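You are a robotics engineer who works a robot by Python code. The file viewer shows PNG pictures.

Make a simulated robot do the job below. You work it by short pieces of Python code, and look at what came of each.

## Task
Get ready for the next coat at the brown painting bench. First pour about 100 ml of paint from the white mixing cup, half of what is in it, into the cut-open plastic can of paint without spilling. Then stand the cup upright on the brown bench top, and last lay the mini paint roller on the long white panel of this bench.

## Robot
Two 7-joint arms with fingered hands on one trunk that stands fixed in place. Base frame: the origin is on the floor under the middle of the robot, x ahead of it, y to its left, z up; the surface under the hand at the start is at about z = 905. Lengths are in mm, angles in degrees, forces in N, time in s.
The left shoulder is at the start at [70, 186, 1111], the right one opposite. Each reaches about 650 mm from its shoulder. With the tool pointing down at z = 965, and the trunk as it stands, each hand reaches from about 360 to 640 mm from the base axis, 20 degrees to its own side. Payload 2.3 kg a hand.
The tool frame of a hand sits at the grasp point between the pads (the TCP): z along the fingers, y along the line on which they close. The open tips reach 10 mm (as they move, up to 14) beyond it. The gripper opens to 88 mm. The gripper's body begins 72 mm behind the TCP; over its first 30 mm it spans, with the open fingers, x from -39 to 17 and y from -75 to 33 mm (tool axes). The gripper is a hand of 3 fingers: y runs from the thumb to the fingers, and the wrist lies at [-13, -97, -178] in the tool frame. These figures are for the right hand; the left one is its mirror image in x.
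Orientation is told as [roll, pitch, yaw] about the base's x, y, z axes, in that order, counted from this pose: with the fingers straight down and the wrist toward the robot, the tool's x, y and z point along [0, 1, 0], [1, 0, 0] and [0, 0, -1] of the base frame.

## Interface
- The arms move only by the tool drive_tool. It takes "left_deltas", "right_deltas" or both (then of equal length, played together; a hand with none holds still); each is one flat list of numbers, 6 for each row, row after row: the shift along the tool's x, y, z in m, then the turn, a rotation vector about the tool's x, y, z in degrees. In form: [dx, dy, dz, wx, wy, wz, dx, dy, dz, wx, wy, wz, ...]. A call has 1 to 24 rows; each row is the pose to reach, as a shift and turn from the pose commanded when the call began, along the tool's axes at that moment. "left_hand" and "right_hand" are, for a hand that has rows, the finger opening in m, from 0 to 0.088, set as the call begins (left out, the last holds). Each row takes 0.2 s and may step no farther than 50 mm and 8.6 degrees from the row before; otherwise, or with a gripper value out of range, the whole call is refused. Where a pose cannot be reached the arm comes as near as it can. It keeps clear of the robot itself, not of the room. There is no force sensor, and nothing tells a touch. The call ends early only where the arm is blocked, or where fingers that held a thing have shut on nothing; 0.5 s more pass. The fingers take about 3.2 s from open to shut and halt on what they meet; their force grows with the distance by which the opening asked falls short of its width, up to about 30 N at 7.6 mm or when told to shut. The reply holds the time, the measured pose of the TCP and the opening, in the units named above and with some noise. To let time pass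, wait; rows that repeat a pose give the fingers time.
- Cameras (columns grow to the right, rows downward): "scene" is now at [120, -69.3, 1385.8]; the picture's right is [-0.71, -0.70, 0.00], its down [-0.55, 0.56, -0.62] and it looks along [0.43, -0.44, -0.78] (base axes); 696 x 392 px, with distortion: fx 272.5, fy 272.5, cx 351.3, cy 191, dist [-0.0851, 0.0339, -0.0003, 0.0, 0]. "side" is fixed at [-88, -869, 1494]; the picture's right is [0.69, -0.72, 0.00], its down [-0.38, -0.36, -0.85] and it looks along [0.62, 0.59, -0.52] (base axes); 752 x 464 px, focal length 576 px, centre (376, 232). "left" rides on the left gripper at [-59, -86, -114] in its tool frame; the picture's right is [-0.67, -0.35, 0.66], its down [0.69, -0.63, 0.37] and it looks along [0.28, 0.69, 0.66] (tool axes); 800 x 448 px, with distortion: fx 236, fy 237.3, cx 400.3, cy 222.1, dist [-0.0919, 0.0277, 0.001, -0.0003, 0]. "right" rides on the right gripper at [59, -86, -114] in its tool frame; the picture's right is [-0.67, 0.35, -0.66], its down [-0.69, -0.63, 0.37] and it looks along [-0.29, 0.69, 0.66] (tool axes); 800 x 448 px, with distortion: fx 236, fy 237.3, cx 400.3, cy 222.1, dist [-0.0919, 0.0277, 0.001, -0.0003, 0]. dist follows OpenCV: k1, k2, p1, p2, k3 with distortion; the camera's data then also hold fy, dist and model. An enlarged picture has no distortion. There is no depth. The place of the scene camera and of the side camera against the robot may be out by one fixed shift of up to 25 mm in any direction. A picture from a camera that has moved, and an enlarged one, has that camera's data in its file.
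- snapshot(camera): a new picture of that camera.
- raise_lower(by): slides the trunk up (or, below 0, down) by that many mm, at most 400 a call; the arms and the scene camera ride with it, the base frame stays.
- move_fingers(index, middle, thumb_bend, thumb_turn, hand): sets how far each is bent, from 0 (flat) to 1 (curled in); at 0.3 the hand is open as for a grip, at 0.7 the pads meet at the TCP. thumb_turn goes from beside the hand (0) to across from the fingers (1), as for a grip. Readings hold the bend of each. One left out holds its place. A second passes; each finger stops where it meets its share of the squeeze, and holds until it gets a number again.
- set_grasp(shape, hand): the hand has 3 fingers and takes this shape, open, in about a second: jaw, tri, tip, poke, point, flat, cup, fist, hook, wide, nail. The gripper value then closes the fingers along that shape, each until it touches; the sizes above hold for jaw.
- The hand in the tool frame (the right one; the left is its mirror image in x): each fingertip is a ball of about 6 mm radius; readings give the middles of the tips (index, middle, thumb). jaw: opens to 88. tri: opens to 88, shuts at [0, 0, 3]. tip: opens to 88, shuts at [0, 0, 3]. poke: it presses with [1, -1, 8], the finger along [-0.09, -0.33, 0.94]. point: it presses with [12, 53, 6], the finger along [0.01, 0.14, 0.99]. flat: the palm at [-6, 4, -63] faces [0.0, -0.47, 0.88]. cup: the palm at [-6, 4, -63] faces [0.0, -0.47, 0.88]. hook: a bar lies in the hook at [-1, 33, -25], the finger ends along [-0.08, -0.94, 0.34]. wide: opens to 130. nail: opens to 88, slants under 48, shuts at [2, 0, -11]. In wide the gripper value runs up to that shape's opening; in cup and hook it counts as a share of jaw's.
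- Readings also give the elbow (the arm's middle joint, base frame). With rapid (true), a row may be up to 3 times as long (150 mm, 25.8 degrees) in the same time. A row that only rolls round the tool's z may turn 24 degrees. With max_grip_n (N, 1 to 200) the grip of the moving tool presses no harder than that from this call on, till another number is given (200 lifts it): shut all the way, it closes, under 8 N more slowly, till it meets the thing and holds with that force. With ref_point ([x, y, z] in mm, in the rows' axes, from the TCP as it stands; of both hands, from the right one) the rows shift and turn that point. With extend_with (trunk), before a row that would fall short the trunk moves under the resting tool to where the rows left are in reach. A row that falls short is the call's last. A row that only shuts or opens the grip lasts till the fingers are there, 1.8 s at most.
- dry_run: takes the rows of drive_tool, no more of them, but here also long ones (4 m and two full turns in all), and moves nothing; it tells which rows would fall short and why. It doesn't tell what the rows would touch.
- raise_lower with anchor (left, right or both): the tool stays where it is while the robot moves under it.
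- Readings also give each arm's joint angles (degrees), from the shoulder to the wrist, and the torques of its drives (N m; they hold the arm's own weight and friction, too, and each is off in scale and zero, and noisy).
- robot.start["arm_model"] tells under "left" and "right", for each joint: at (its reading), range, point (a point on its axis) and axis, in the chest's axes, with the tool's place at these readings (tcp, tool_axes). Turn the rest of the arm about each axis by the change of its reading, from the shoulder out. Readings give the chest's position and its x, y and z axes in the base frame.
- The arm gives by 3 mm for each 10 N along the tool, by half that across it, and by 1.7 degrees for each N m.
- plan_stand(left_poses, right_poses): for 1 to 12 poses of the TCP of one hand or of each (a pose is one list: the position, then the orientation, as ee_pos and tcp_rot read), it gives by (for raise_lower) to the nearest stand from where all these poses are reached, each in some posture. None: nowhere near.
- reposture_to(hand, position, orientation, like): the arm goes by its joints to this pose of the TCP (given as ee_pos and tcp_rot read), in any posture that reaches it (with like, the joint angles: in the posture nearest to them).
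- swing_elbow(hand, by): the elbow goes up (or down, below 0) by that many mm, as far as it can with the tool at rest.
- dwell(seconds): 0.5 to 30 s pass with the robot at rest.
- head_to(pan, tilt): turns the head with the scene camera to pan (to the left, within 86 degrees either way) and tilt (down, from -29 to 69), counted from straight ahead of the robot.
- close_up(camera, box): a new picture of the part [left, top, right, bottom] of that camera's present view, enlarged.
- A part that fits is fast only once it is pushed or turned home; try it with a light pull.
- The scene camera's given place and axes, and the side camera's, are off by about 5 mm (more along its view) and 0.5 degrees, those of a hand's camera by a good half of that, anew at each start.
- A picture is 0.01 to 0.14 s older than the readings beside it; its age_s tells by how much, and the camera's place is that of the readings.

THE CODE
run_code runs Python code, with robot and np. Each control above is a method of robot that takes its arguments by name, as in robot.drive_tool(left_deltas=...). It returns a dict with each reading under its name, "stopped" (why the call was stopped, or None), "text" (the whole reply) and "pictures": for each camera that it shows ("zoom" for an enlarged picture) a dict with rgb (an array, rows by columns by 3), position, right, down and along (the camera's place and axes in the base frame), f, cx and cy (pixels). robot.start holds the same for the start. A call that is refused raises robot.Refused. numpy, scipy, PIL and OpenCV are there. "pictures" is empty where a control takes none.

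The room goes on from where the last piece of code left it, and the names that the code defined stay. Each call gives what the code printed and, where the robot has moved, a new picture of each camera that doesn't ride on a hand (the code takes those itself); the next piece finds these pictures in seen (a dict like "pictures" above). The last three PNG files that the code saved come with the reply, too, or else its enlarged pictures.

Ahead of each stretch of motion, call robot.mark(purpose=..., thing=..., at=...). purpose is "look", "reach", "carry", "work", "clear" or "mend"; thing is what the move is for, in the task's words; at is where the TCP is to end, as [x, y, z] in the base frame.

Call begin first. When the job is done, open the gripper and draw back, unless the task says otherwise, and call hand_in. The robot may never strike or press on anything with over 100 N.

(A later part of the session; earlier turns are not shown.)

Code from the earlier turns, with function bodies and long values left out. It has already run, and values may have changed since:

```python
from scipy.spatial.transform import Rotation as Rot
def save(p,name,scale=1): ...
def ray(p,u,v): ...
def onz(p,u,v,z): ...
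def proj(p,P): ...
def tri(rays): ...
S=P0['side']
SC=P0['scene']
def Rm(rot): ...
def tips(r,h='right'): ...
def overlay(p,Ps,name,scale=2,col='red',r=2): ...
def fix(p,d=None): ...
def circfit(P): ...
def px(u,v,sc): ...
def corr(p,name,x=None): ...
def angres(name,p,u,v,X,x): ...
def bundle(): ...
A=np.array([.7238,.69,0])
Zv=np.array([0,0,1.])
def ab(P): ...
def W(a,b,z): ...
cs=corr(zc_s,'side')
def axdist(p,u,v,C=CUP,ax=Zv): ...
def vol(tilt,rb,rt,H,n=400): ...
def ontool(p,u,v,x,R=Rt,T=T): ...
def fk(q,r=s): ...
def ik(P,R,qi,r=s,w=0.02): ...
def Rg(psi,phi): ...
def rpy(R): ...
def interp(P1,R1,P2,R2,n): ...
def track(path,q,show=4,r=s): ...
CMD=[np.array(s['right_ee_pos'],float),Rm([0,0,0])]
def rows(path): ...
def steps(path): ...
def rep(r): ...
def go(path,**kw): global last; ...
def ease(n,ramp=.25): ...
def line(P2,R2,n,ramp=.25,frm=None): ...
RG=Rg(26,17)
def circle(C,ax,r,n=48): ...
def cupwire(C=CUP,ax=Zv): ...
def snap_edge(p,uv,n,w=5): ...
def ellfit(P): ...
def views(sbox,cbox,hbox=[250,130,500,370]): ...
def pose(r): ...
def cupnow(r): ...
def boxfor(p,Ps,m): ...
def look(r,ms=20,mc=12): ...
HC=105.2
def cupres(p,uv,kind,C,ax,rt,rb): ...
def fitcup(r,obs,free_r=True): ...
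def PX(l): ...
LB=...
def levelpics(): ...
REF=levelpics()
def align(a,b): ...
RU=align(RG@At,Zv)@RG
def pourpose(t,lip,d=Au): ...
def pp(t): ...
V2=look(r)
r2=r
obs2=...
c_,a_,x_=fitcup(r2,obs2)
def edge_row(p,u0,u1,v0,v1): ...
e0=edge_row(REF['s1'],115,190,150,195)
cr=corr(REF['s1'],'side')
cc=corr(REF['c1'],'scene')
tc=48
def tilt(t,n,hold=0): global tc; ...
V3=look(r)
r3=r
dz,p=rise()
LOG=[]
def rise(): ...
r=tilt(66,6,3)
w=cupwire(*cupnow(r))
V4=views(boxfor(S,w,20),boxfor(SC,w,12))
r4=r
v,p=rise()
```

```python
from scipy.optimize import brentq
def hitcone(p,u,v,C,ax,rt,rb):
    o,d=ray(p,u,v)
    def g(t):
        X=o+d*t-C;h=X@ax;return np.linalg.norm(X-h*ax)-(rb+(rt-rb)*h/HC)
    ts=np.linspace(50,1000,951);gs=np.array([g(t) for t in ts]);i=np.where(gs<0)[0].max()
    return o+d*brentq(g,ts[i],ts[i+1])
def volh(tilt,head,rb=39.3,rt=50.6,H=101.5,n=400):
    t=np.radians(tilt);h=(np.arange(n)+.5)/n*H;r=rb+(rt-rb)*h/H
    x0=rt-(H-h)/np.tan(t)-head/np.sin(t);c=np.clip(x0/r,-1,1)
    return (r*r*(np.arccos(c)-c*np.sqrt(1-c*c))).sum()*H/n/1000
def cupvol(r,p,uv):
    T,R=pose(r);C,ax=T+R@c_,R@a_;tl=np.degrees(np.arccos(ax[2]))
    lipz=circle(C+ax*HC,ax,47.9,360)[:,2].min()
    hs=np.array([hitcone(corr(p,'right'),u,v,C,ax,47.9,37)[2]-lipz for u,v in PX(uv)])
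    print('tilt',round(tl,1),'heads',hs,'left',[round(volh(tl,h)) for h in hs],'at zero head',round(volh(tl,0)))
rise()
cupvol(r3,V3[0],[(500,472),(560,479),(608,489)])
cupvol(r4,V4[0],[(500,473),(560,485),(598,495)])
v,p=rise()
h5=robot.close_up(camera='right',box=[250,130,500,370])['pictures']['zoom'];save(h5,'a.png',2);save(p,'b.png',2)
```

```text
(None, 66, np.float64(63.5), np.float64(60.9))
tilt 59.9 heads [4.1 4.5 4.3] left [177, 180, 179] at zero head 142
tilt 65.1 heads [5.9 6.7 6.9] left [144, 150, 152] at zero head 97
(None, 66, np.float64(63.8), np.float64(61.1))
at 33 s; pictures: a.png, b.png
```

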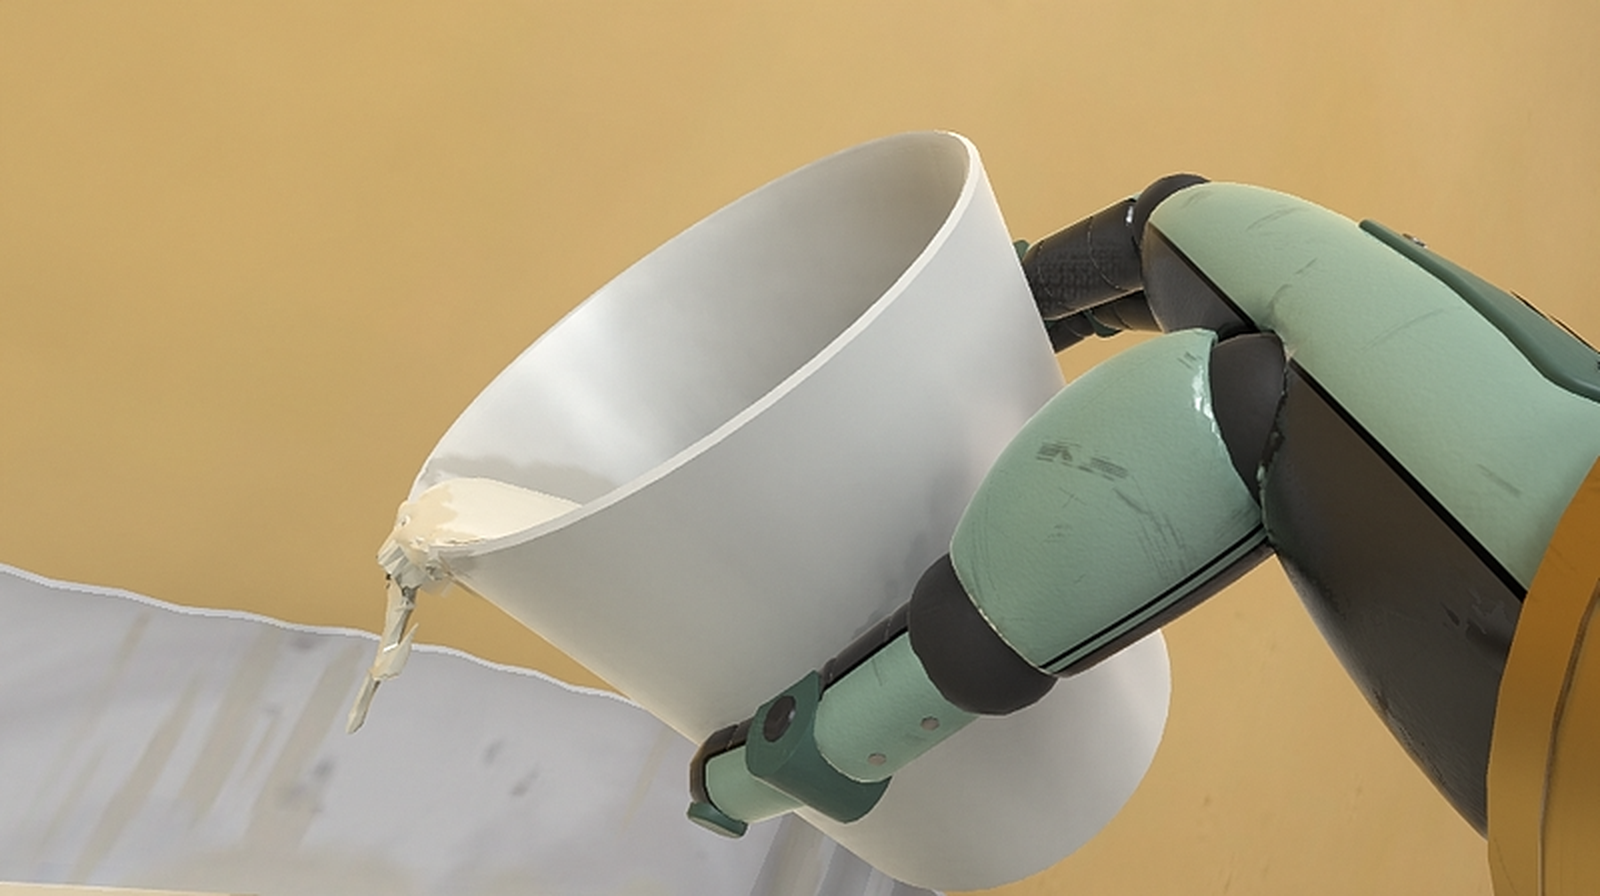

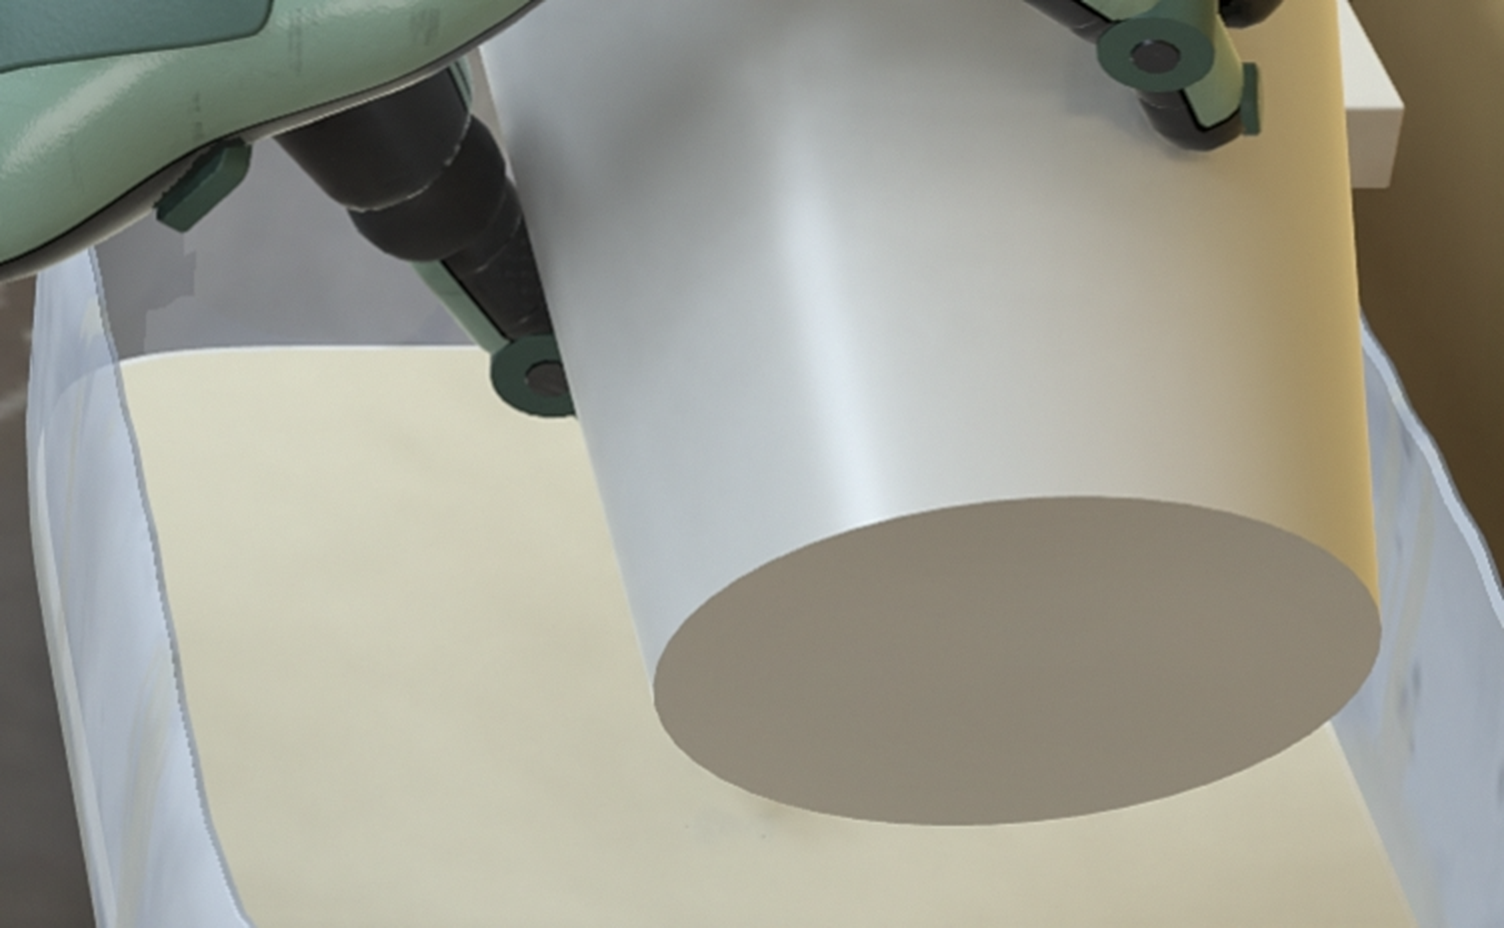

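```python
cupvol(r4,h5,[(500,481),(545,493),(580,504)])
r=tilt(69.5,5,5);r5=r
for i in range(8):
    v,p=rise()
    if v>85: break
    r5=robot.dwell(seconds=0.7);print(r5['clock'])
h6=robot.close_up(camera='right',box=[250,130,500,370])['pictures']['zoom']
v,p=rise()
save(h6,'a.png',2);save(p,'b.png',2)
```

```text
tilt 65.1 heads [4.8 4.8 4.6] left [134, 134, 133] at zero head 97
stopped None t 37.5 pos [526.6, -543.5, 1051.8] rot [27.6, -57.6, -82.1] w 85.1
err [-1.7  2.6  1.3] [-0.1 -0.1 -0.2]
q [83.2, -3.9, -85.6, 69.6, 72.2, 15.8, 37.3] elbow [302.3, -192.5, 1082.2] chest [6.6, -3.6, 1111.3]
tips [[5.1, 44.8, 3.5], [-9.3, 40.4, 3.5], [1.2, -54.9, -0.2]] bend [0.33, 0.39, 0.38, 0.97] tq [7.24, 0.36, -2.9, 0.32, 0.18, 0.75, 0.07]
(None, 69.5, np.float64(86.1), np.float64(85.4))
(None, 69.5, np.float64(82.3), np.float64(80.2))
at 38 s; pictures: scene, side, a.png, b.png
```

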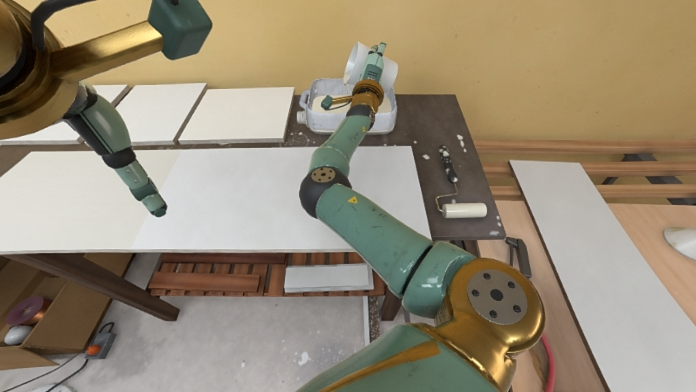

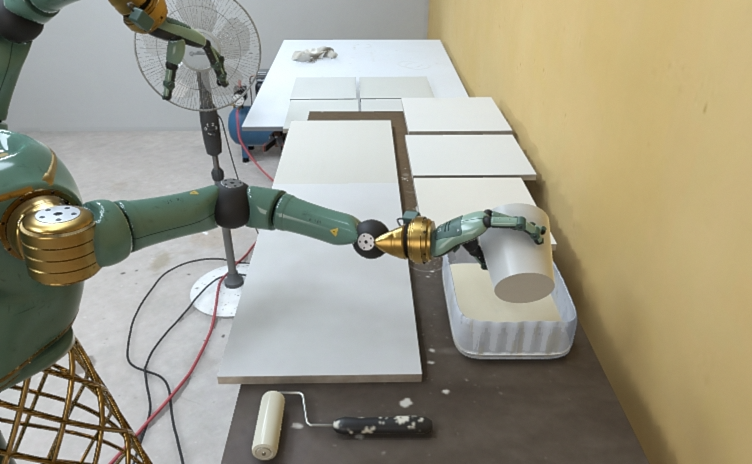

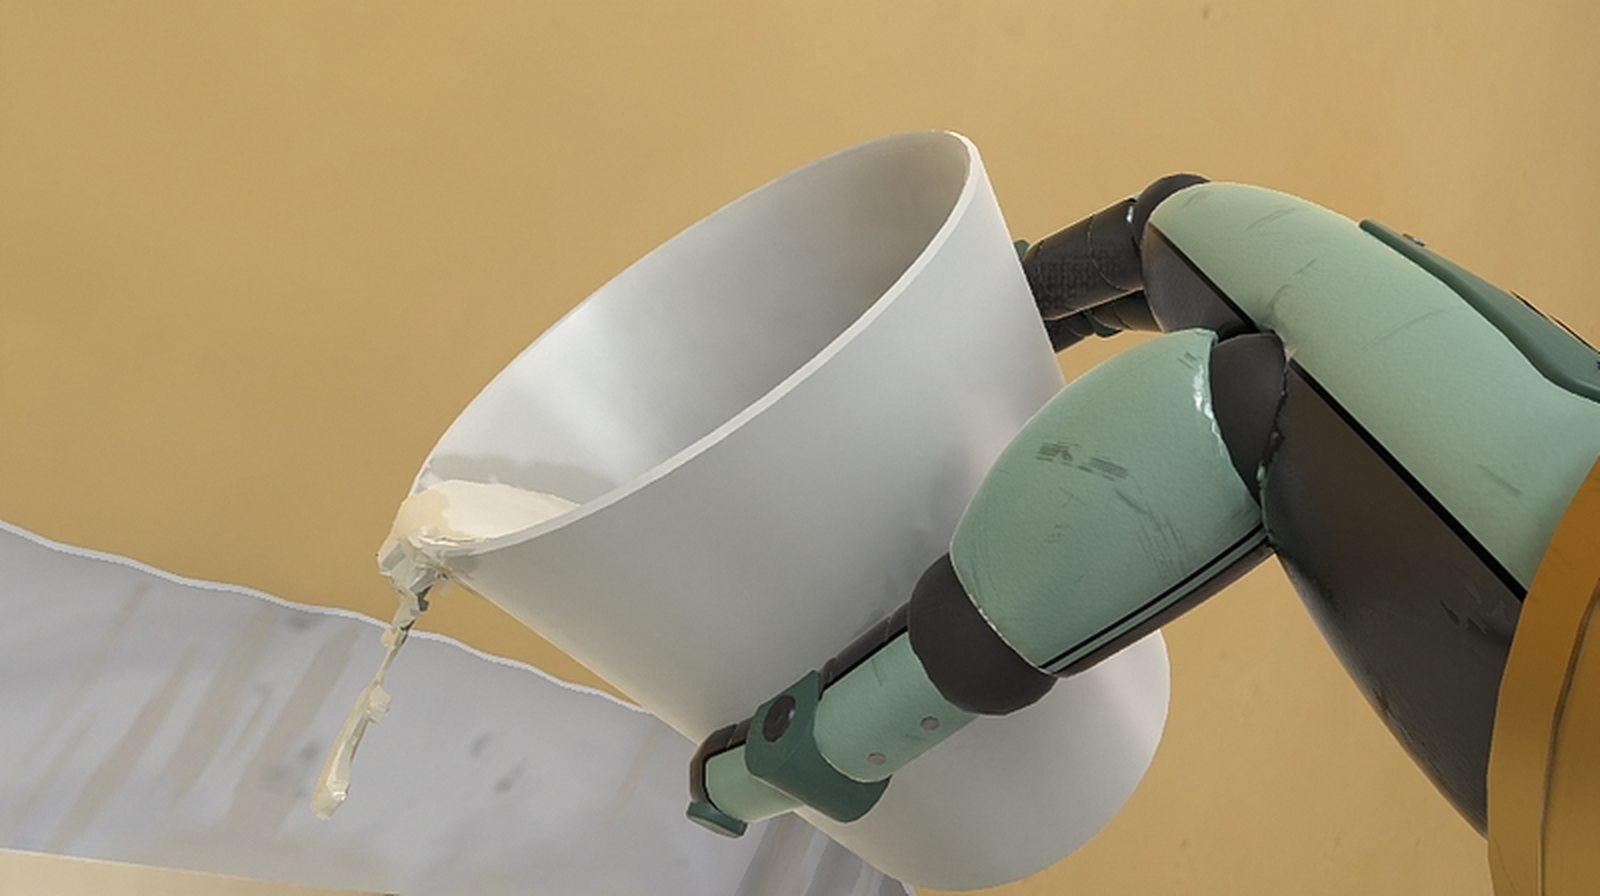

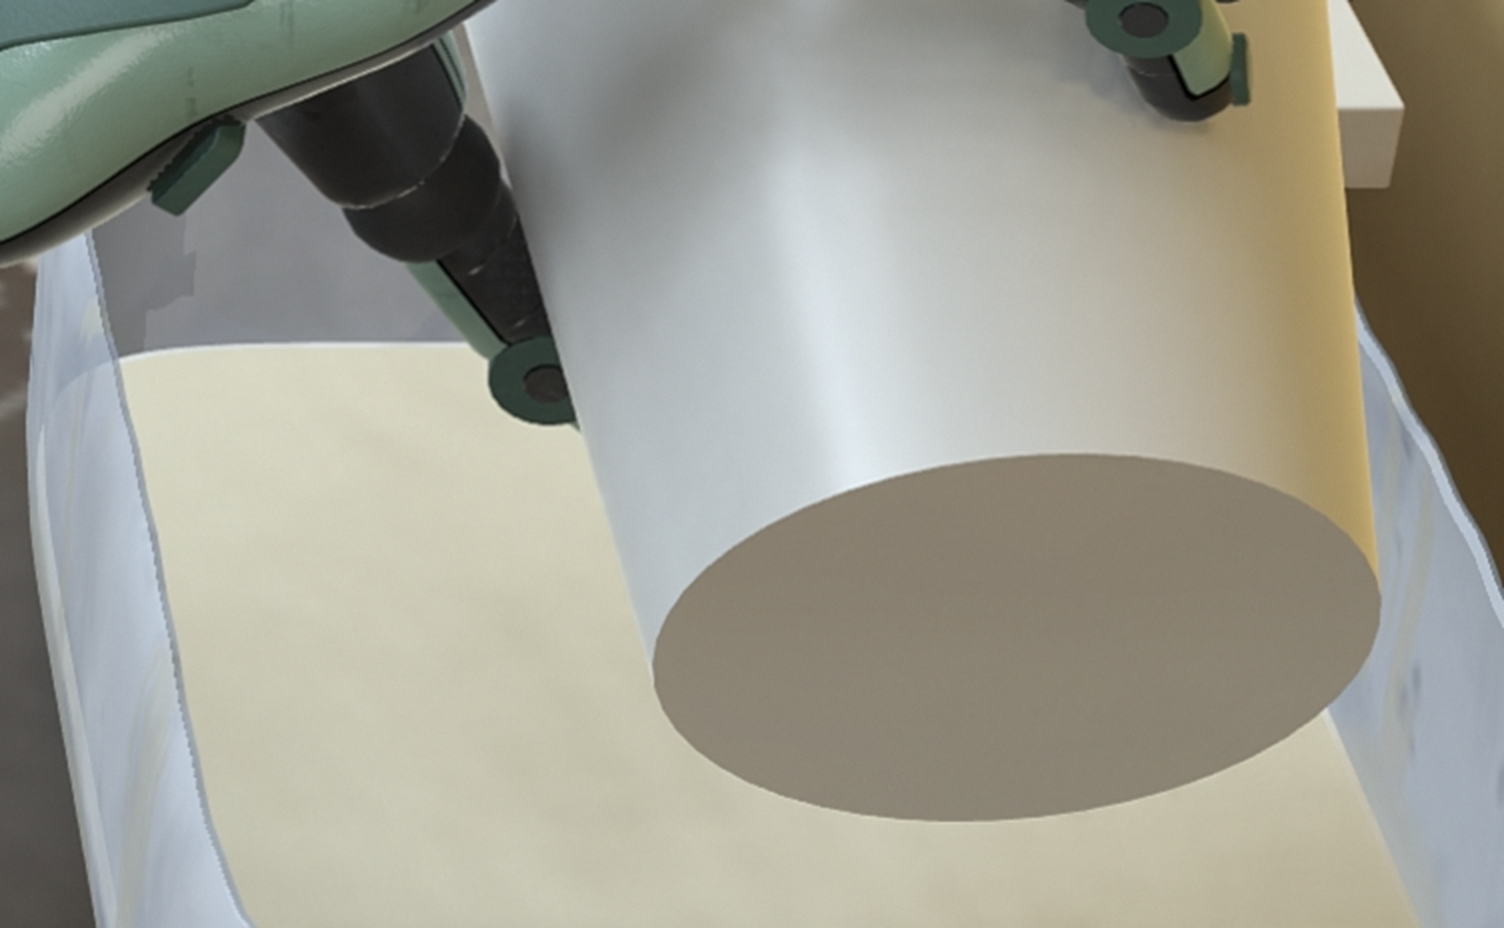

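```python
cupvol(r5,h6,[(500,484),(545,493),(578,504)])
for i in range(4):
    v,p=rise()
    if v>93: break
    print(robot.dwell(seconds=0.6)['clock'])
h7=robot.close_up(camera='right',box=[250,130,500,370])['pictures']['zoom']
robot.mark(purpose='work',thing='stop pouring from the white mixing cup',at=[float(v) for v in pp(45)[0]])
r=tilt(45,9,0)
v,p=rise()
r=robot.dwell(seconds=2);r6=r
v,p=rise()
w=cupwire(*cupnow(r));V6=views(boxfor(S,w,20),boxfor(SC,w,12))
v,p=rise()
save(h7,'a.png',2);save(V6[0],'b.png',2);save(V6[1],'c.png',2)
```

```text
tilt 68.5 heads [4.3 5.2 5.3] left [101, 107, 108] at zero head 70
(None, 69.5, np.float64(96.4), np.float64(95.6))
stopped None t 42.3 pos [515.7, -552.0, 1060.4] rot [53.2, -39.8, -101.7] w 85.1
err [-3.4  2.8  1.7] [-0.1  0.2 -0.2]
q [96.9, -0.8, -70.2, 73.0, 55.0, 19.2, 59.4] elbow [297.8, -202.9, 1128.8] chest [6.4, -3.7, 1111.3]
tips [[5.1, 44.8, 3.5], [-9.3, 40.4, 3.5], [1.2, -54.9, -0.2]] bend [0.33, 0.39, 0.38, 0.97] tq [6.47, -0.13, -2.86, -1.22, 0.24, 0.68, 0.03]
(None, 45, np.float64(97.7), np.float64(97.0))
(None, 45, np.float64(104.7), np.float64(104.9))
(None, 45, np.float64(104.7), np.float64(105.1))
at 44 s; pictures: scene, side, a.png, b.png, c.png
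```

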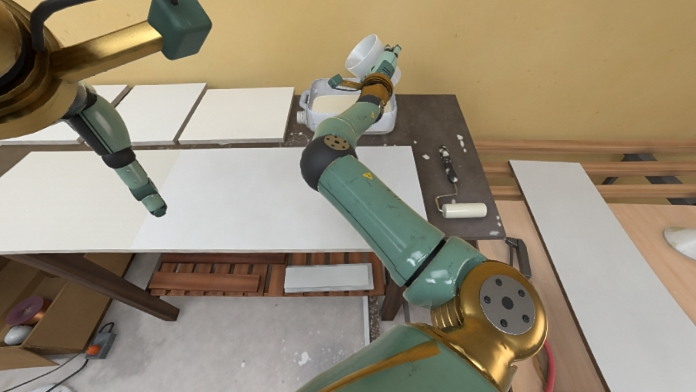

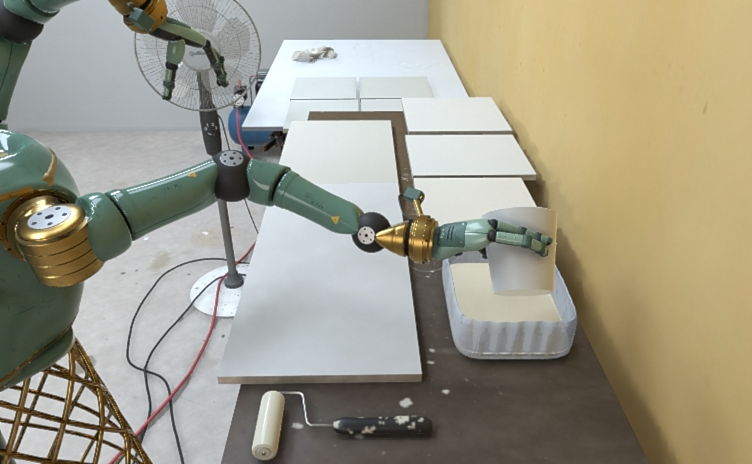

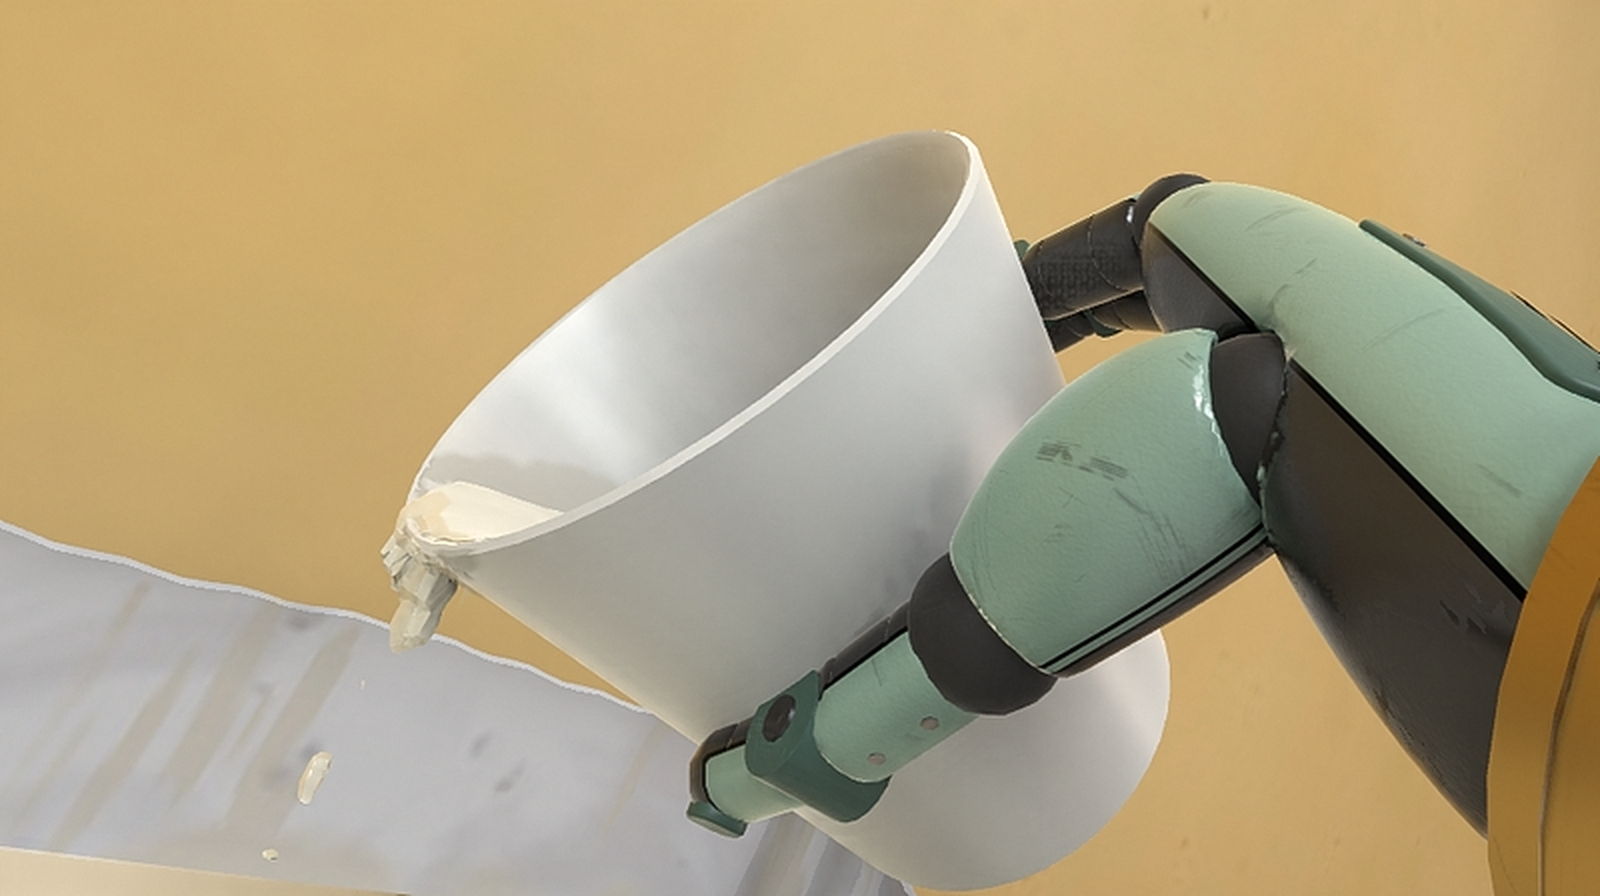

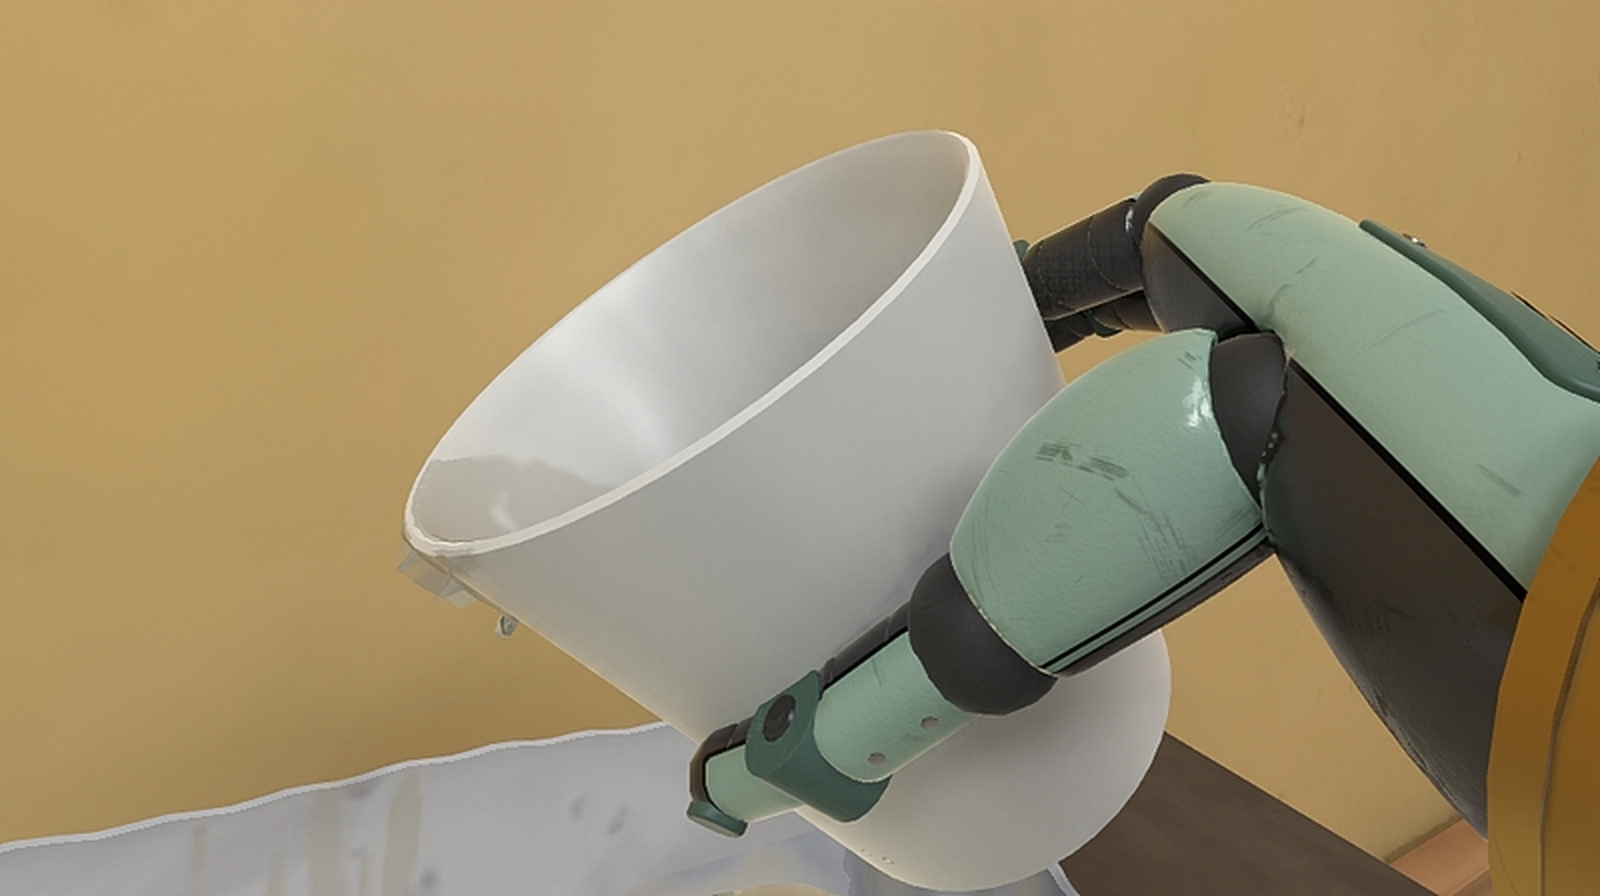

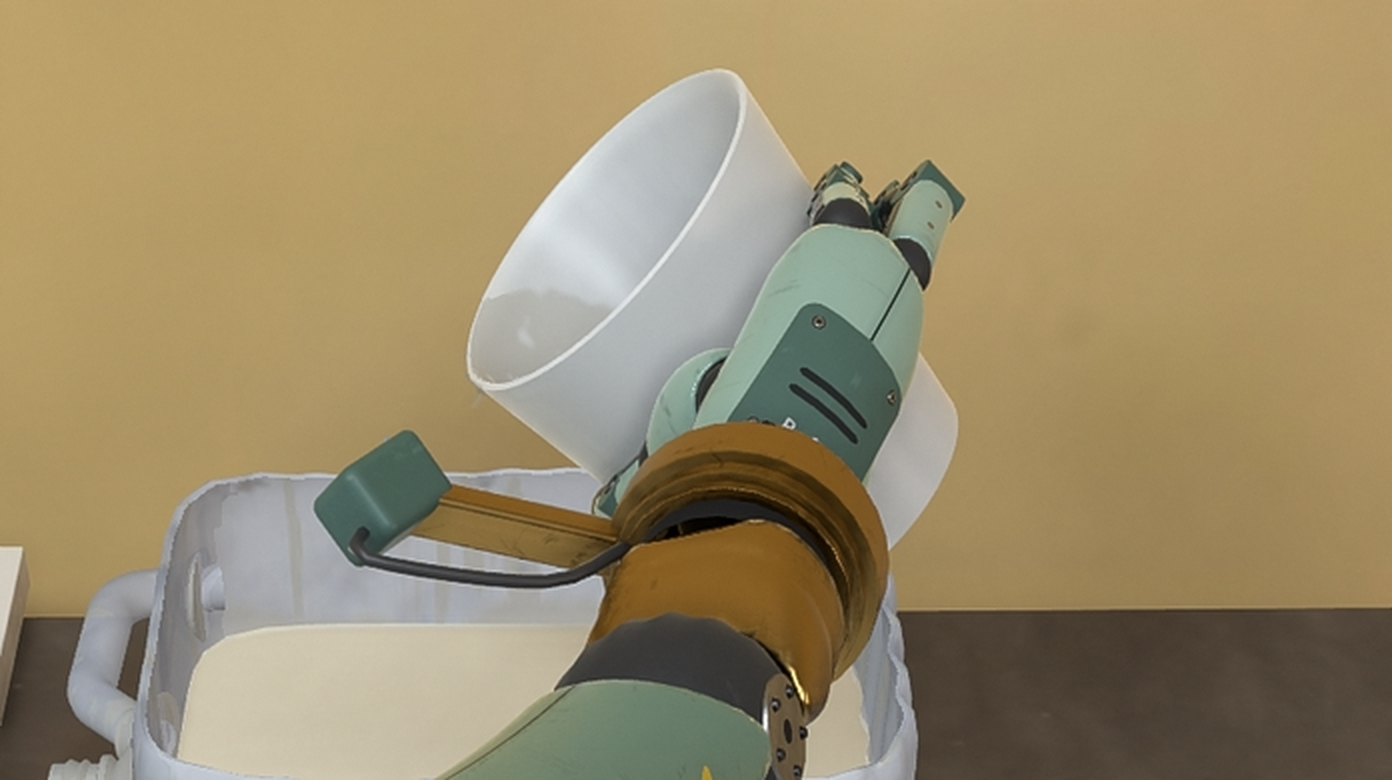

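```python
cupvol(r5,h7,[(500,493),(535,504),(560,513)])
import time;time.sleep(1.5)
h8=robot.close_up(camera='right',box=[250,200,450,370])['pictures']['zoom'];save(h8,'a.png',1.5)
v,p=rise()
```

```text
tilt 68.5 heads [3.2 3.2 3.1] left [92, 93, 92] at zero head 70
(None, 45, np.float64(104.8), np.float64(105.0))
at 44 s; pictures: a.png
```

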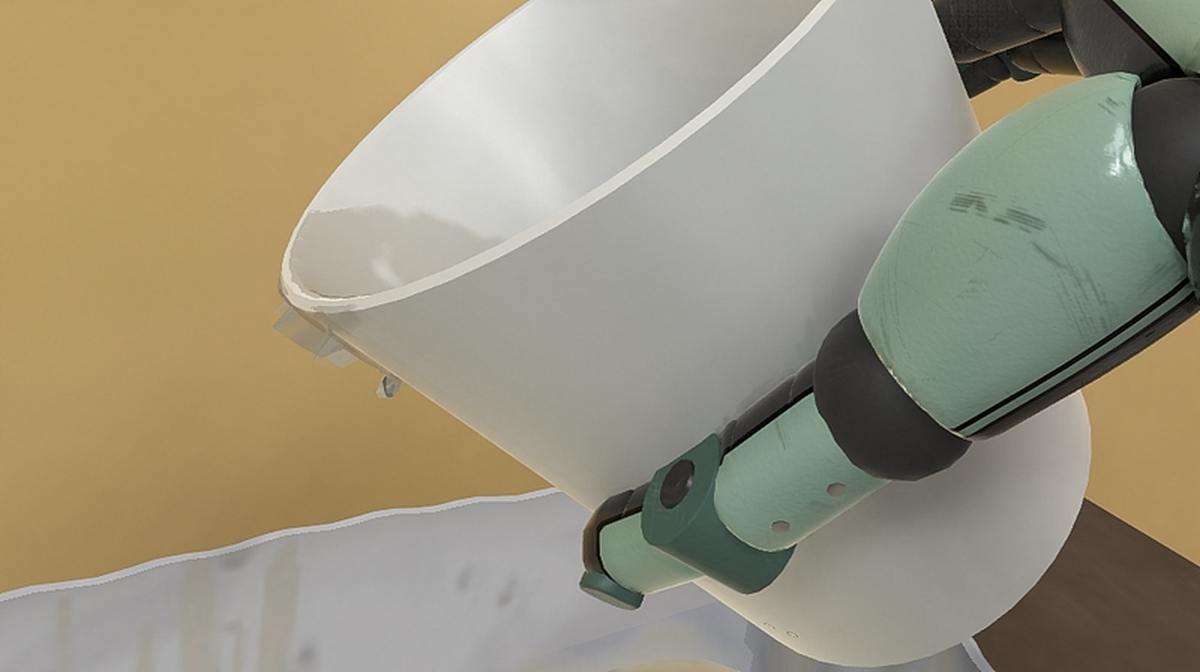

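```python
Ct2=np.array([-53,-7,15.8]);At2=np.array([.971,.009,-.24]);At2/=np.linalg.norm(At2)
RU2=align(RG@At2,Zv)@RG
FOOT=W(-157,769,904.8)
PL=FOOT-RU2@Ct2+np.array([2,-1.7,0])
HOV=PL+Zv*14
P0_,R0_=pp(0);rvU=Rot.from_matrix(RU2@RU.T).as_rotvec()
def sm(x): x=np.clip(x,0,1);return x*x*(3-2*x)
path=[]
for i in range(1,25):
    u=i/24;k=sm(u/.72);m=sm((u-.52)/.48)
    P,R=pp(45*(1-k));d=HOV-P0_
    path.append((P+np.r_[d[:2],0]*k+Zv*d[2]*m+Zv*4*np.sin(np.pi*k),Rot.from_rotvec(rvU*k).as_matrix()@R))
def canclear(P,R):
    C,ax=P+R@Ct2,R@At2;w=ab(np.vstack([circle(C+ax*h,ax,40.8+11.6*h/105) for h in range(0,106,7)]+[circle(C,ax,q) for q in (10,20,30)]))
    return np.hypot(w[:,0]+61,np.maximum(w[:,2]-980,0)).min()
print(steps(path),[round(canclear(*p)) for p in path])
assert min(canclear(*p) for p in path)>12
robot.mark(purpose='carry',thing='white mixing cup',at=[float(v) for v in PL])
r=go(path);r7=r
Ct,At=Ct2,At2
V7=look(r)
```

```text
(np.float64(16.706731894019804), np.float64(3.838148180802074)) [38, 38, 37, 35, 33, 30, 27, 24, 22, 23, 28, 34, 41, 46, 50, 53, 54, 53, 51, 50, 49, 49, 48, 48]
stopped None t 50.1 pos [412.0, -670.0, 974.7] rot [75.8, -0.4, -110.5] w 85.2
err [-2.3  1.8  0.6] [ 0.2  0.3 -0.1]
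q [112.0, 48.8, -30.2, 62.2, 2.7, 36.1, 92.3] elbow [209.0, -364.3, 1144.0] chest [3.4, -3.6, 1109.3]
tips [[5.1, 44.8, 3.5], [-9.3, 40.4, 3.5], [1.1, -53.7, 0.1]] bend [0.33, 0.39, 0.38, 0.97] tq [4.28, -3.72, -0.48, -3.26, 0.18, 0.76, 0.04]
at 50 s; pictures: scene, side, a.png, b.png, c.png
```

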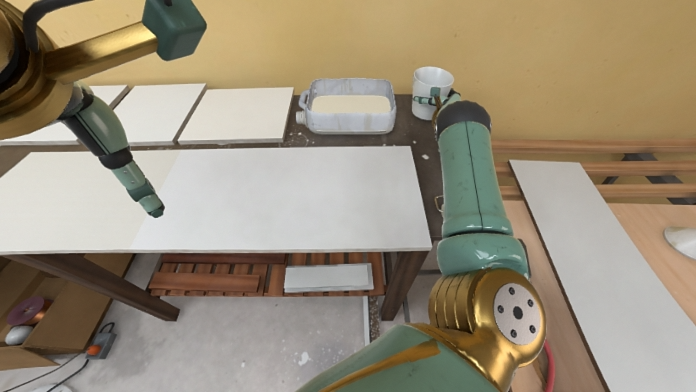

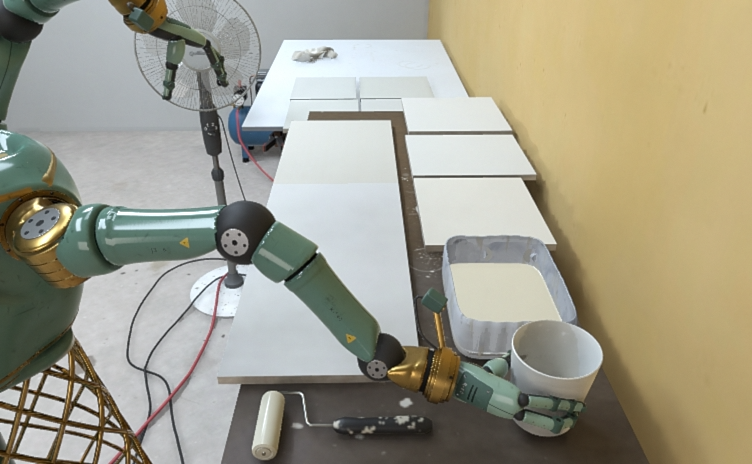

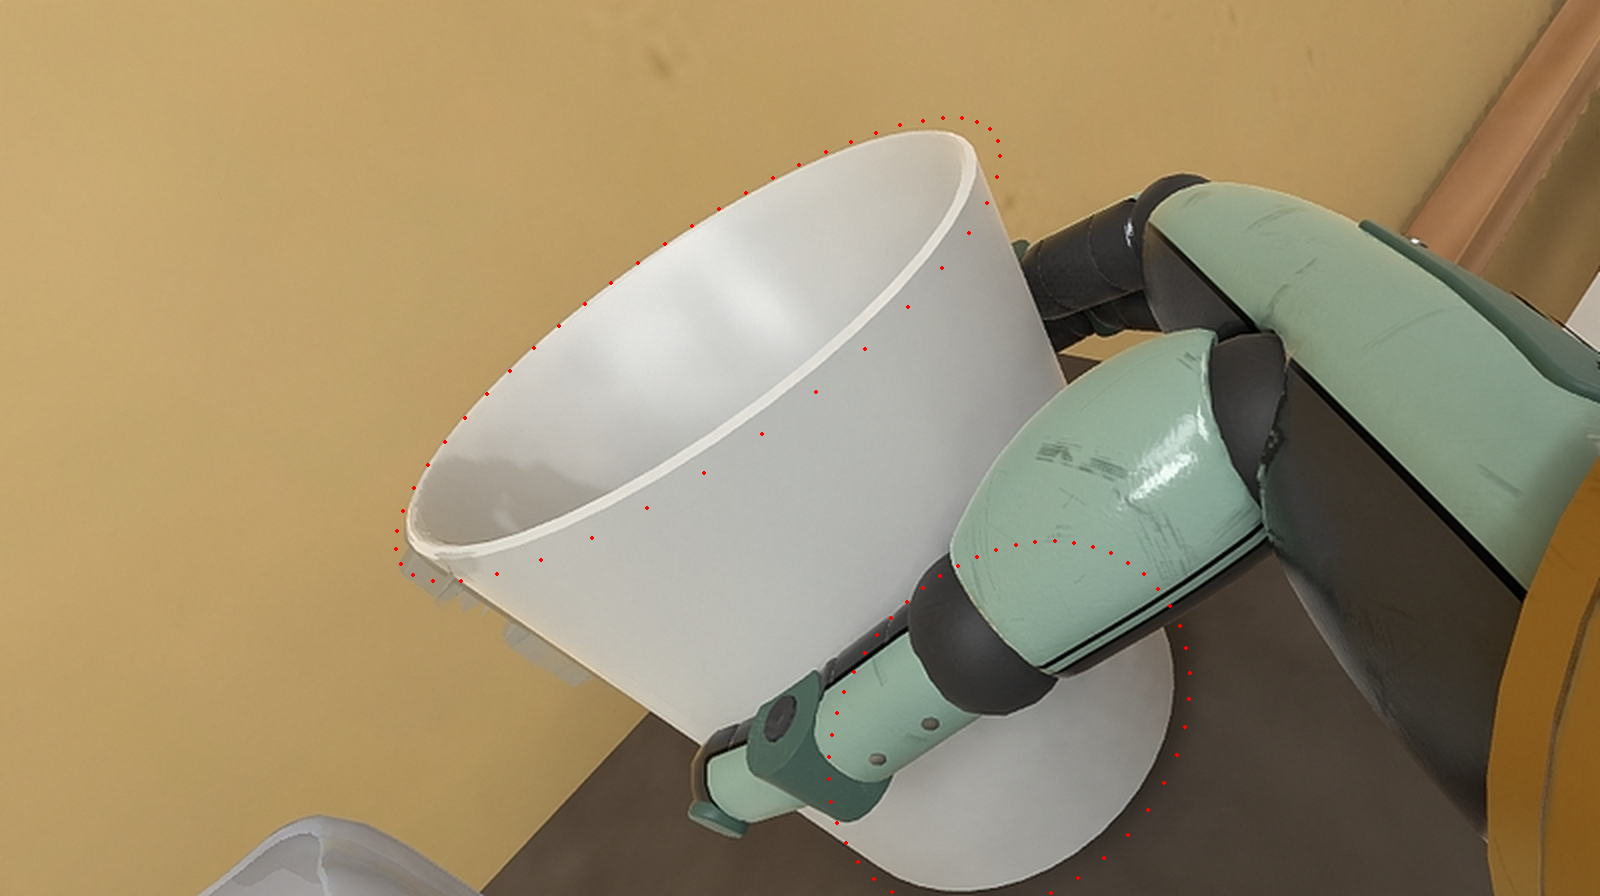

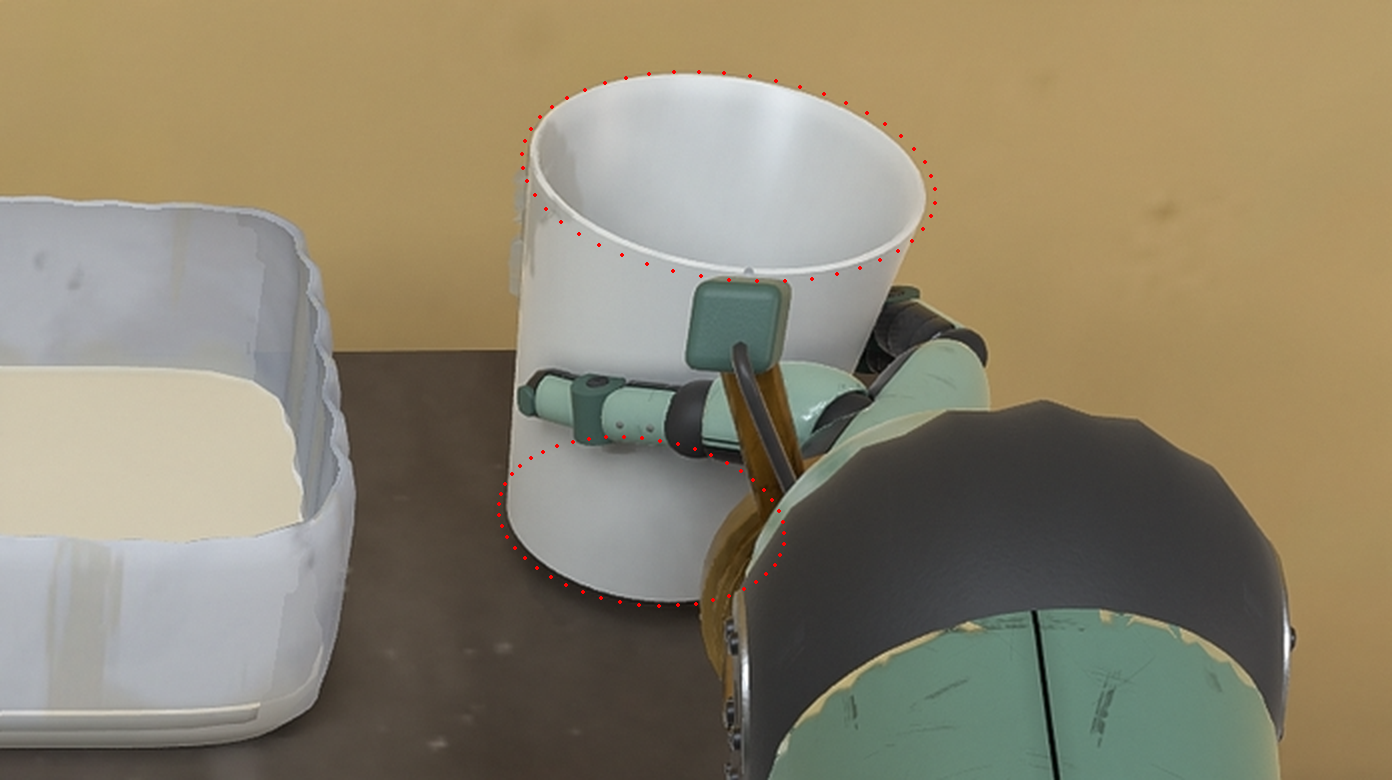

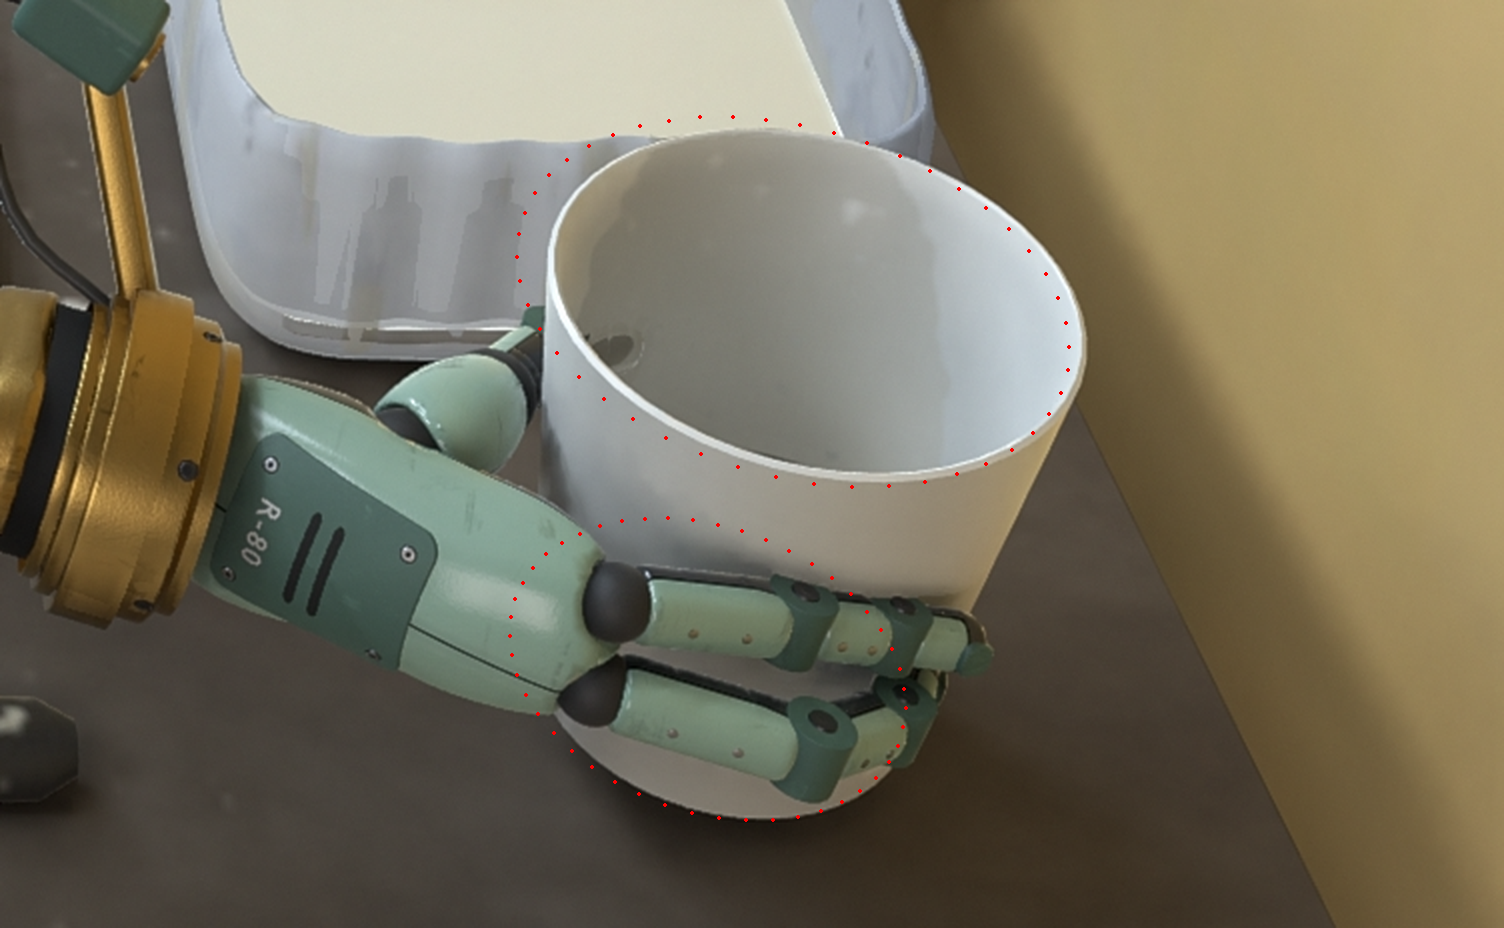

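```python
r=go(line(CMD[0]-Zv*15.5,CMD[1],5,.4))
V8=views([480,300,630,450],[395,55,470,130])
robot.mark(purpose='clear',thing='white mixing cup',at=[float(v) for v in CMD[0]-CMD[1][:,2]*85])
r=go([tuple(CMD)]*2,right_hand=0.125);r8=r
V9=views([480,300,630,450],[395,55,470,130])
save(V8[2],'a.png',1.5);save(V9[0],'b.png',1.5);save(V9[2],'c.png',2)
```

```text
stopped None t 51.5 pos [412.3, -669.2, 960.9] rot [75.9, -0.7, -110.4] w 84.8
err [-2.   2.6  2.3] [-0.1  0.3 -0. ]
q [106.7, 49.5, -26.8, 59.0, 3.7, 36.5, 92.4] elbow [213.0, -365.2, 1132.0] chest [3.0, -3.1, 1109.3]
tips [[4.8, 45.3, 2.9], [-9.3, 40.4, 3.5], [0.6, -53.8, -0.4]] bend [0.32, 0.39, 0.38, 0.97] tq [3.74, -1.78, -0.3, -2.8, 0.0, 0.4, 0.07]
stopped None t 52.9 pos [412.0, -669.6, 960.1] rot [75.8, -0.5, -110.6] w 126.3
err [-2.3  2.2  1.5] [ 0.1  0.3 -0.2]
q [106.7, 49.6, -26.8, 59.1, 3.7, 36.5, 92.4] elbow [210.7, -368.4, 1130.5] chest [4.9, -5.2, 1110.5]
tips [[5.4, 69.2, -12.1], [-8.3, 68.5, -8.8], [-0.5, -70.1, -10.9]] bend [0.15, 0.17, 0.0, 1.0] tq [3.9, -2.41, -0.56, -2.8, 0.06, 0.46, 0.01]
at 53 s; pictures: scene, side, a.png, b.png, c.png
```

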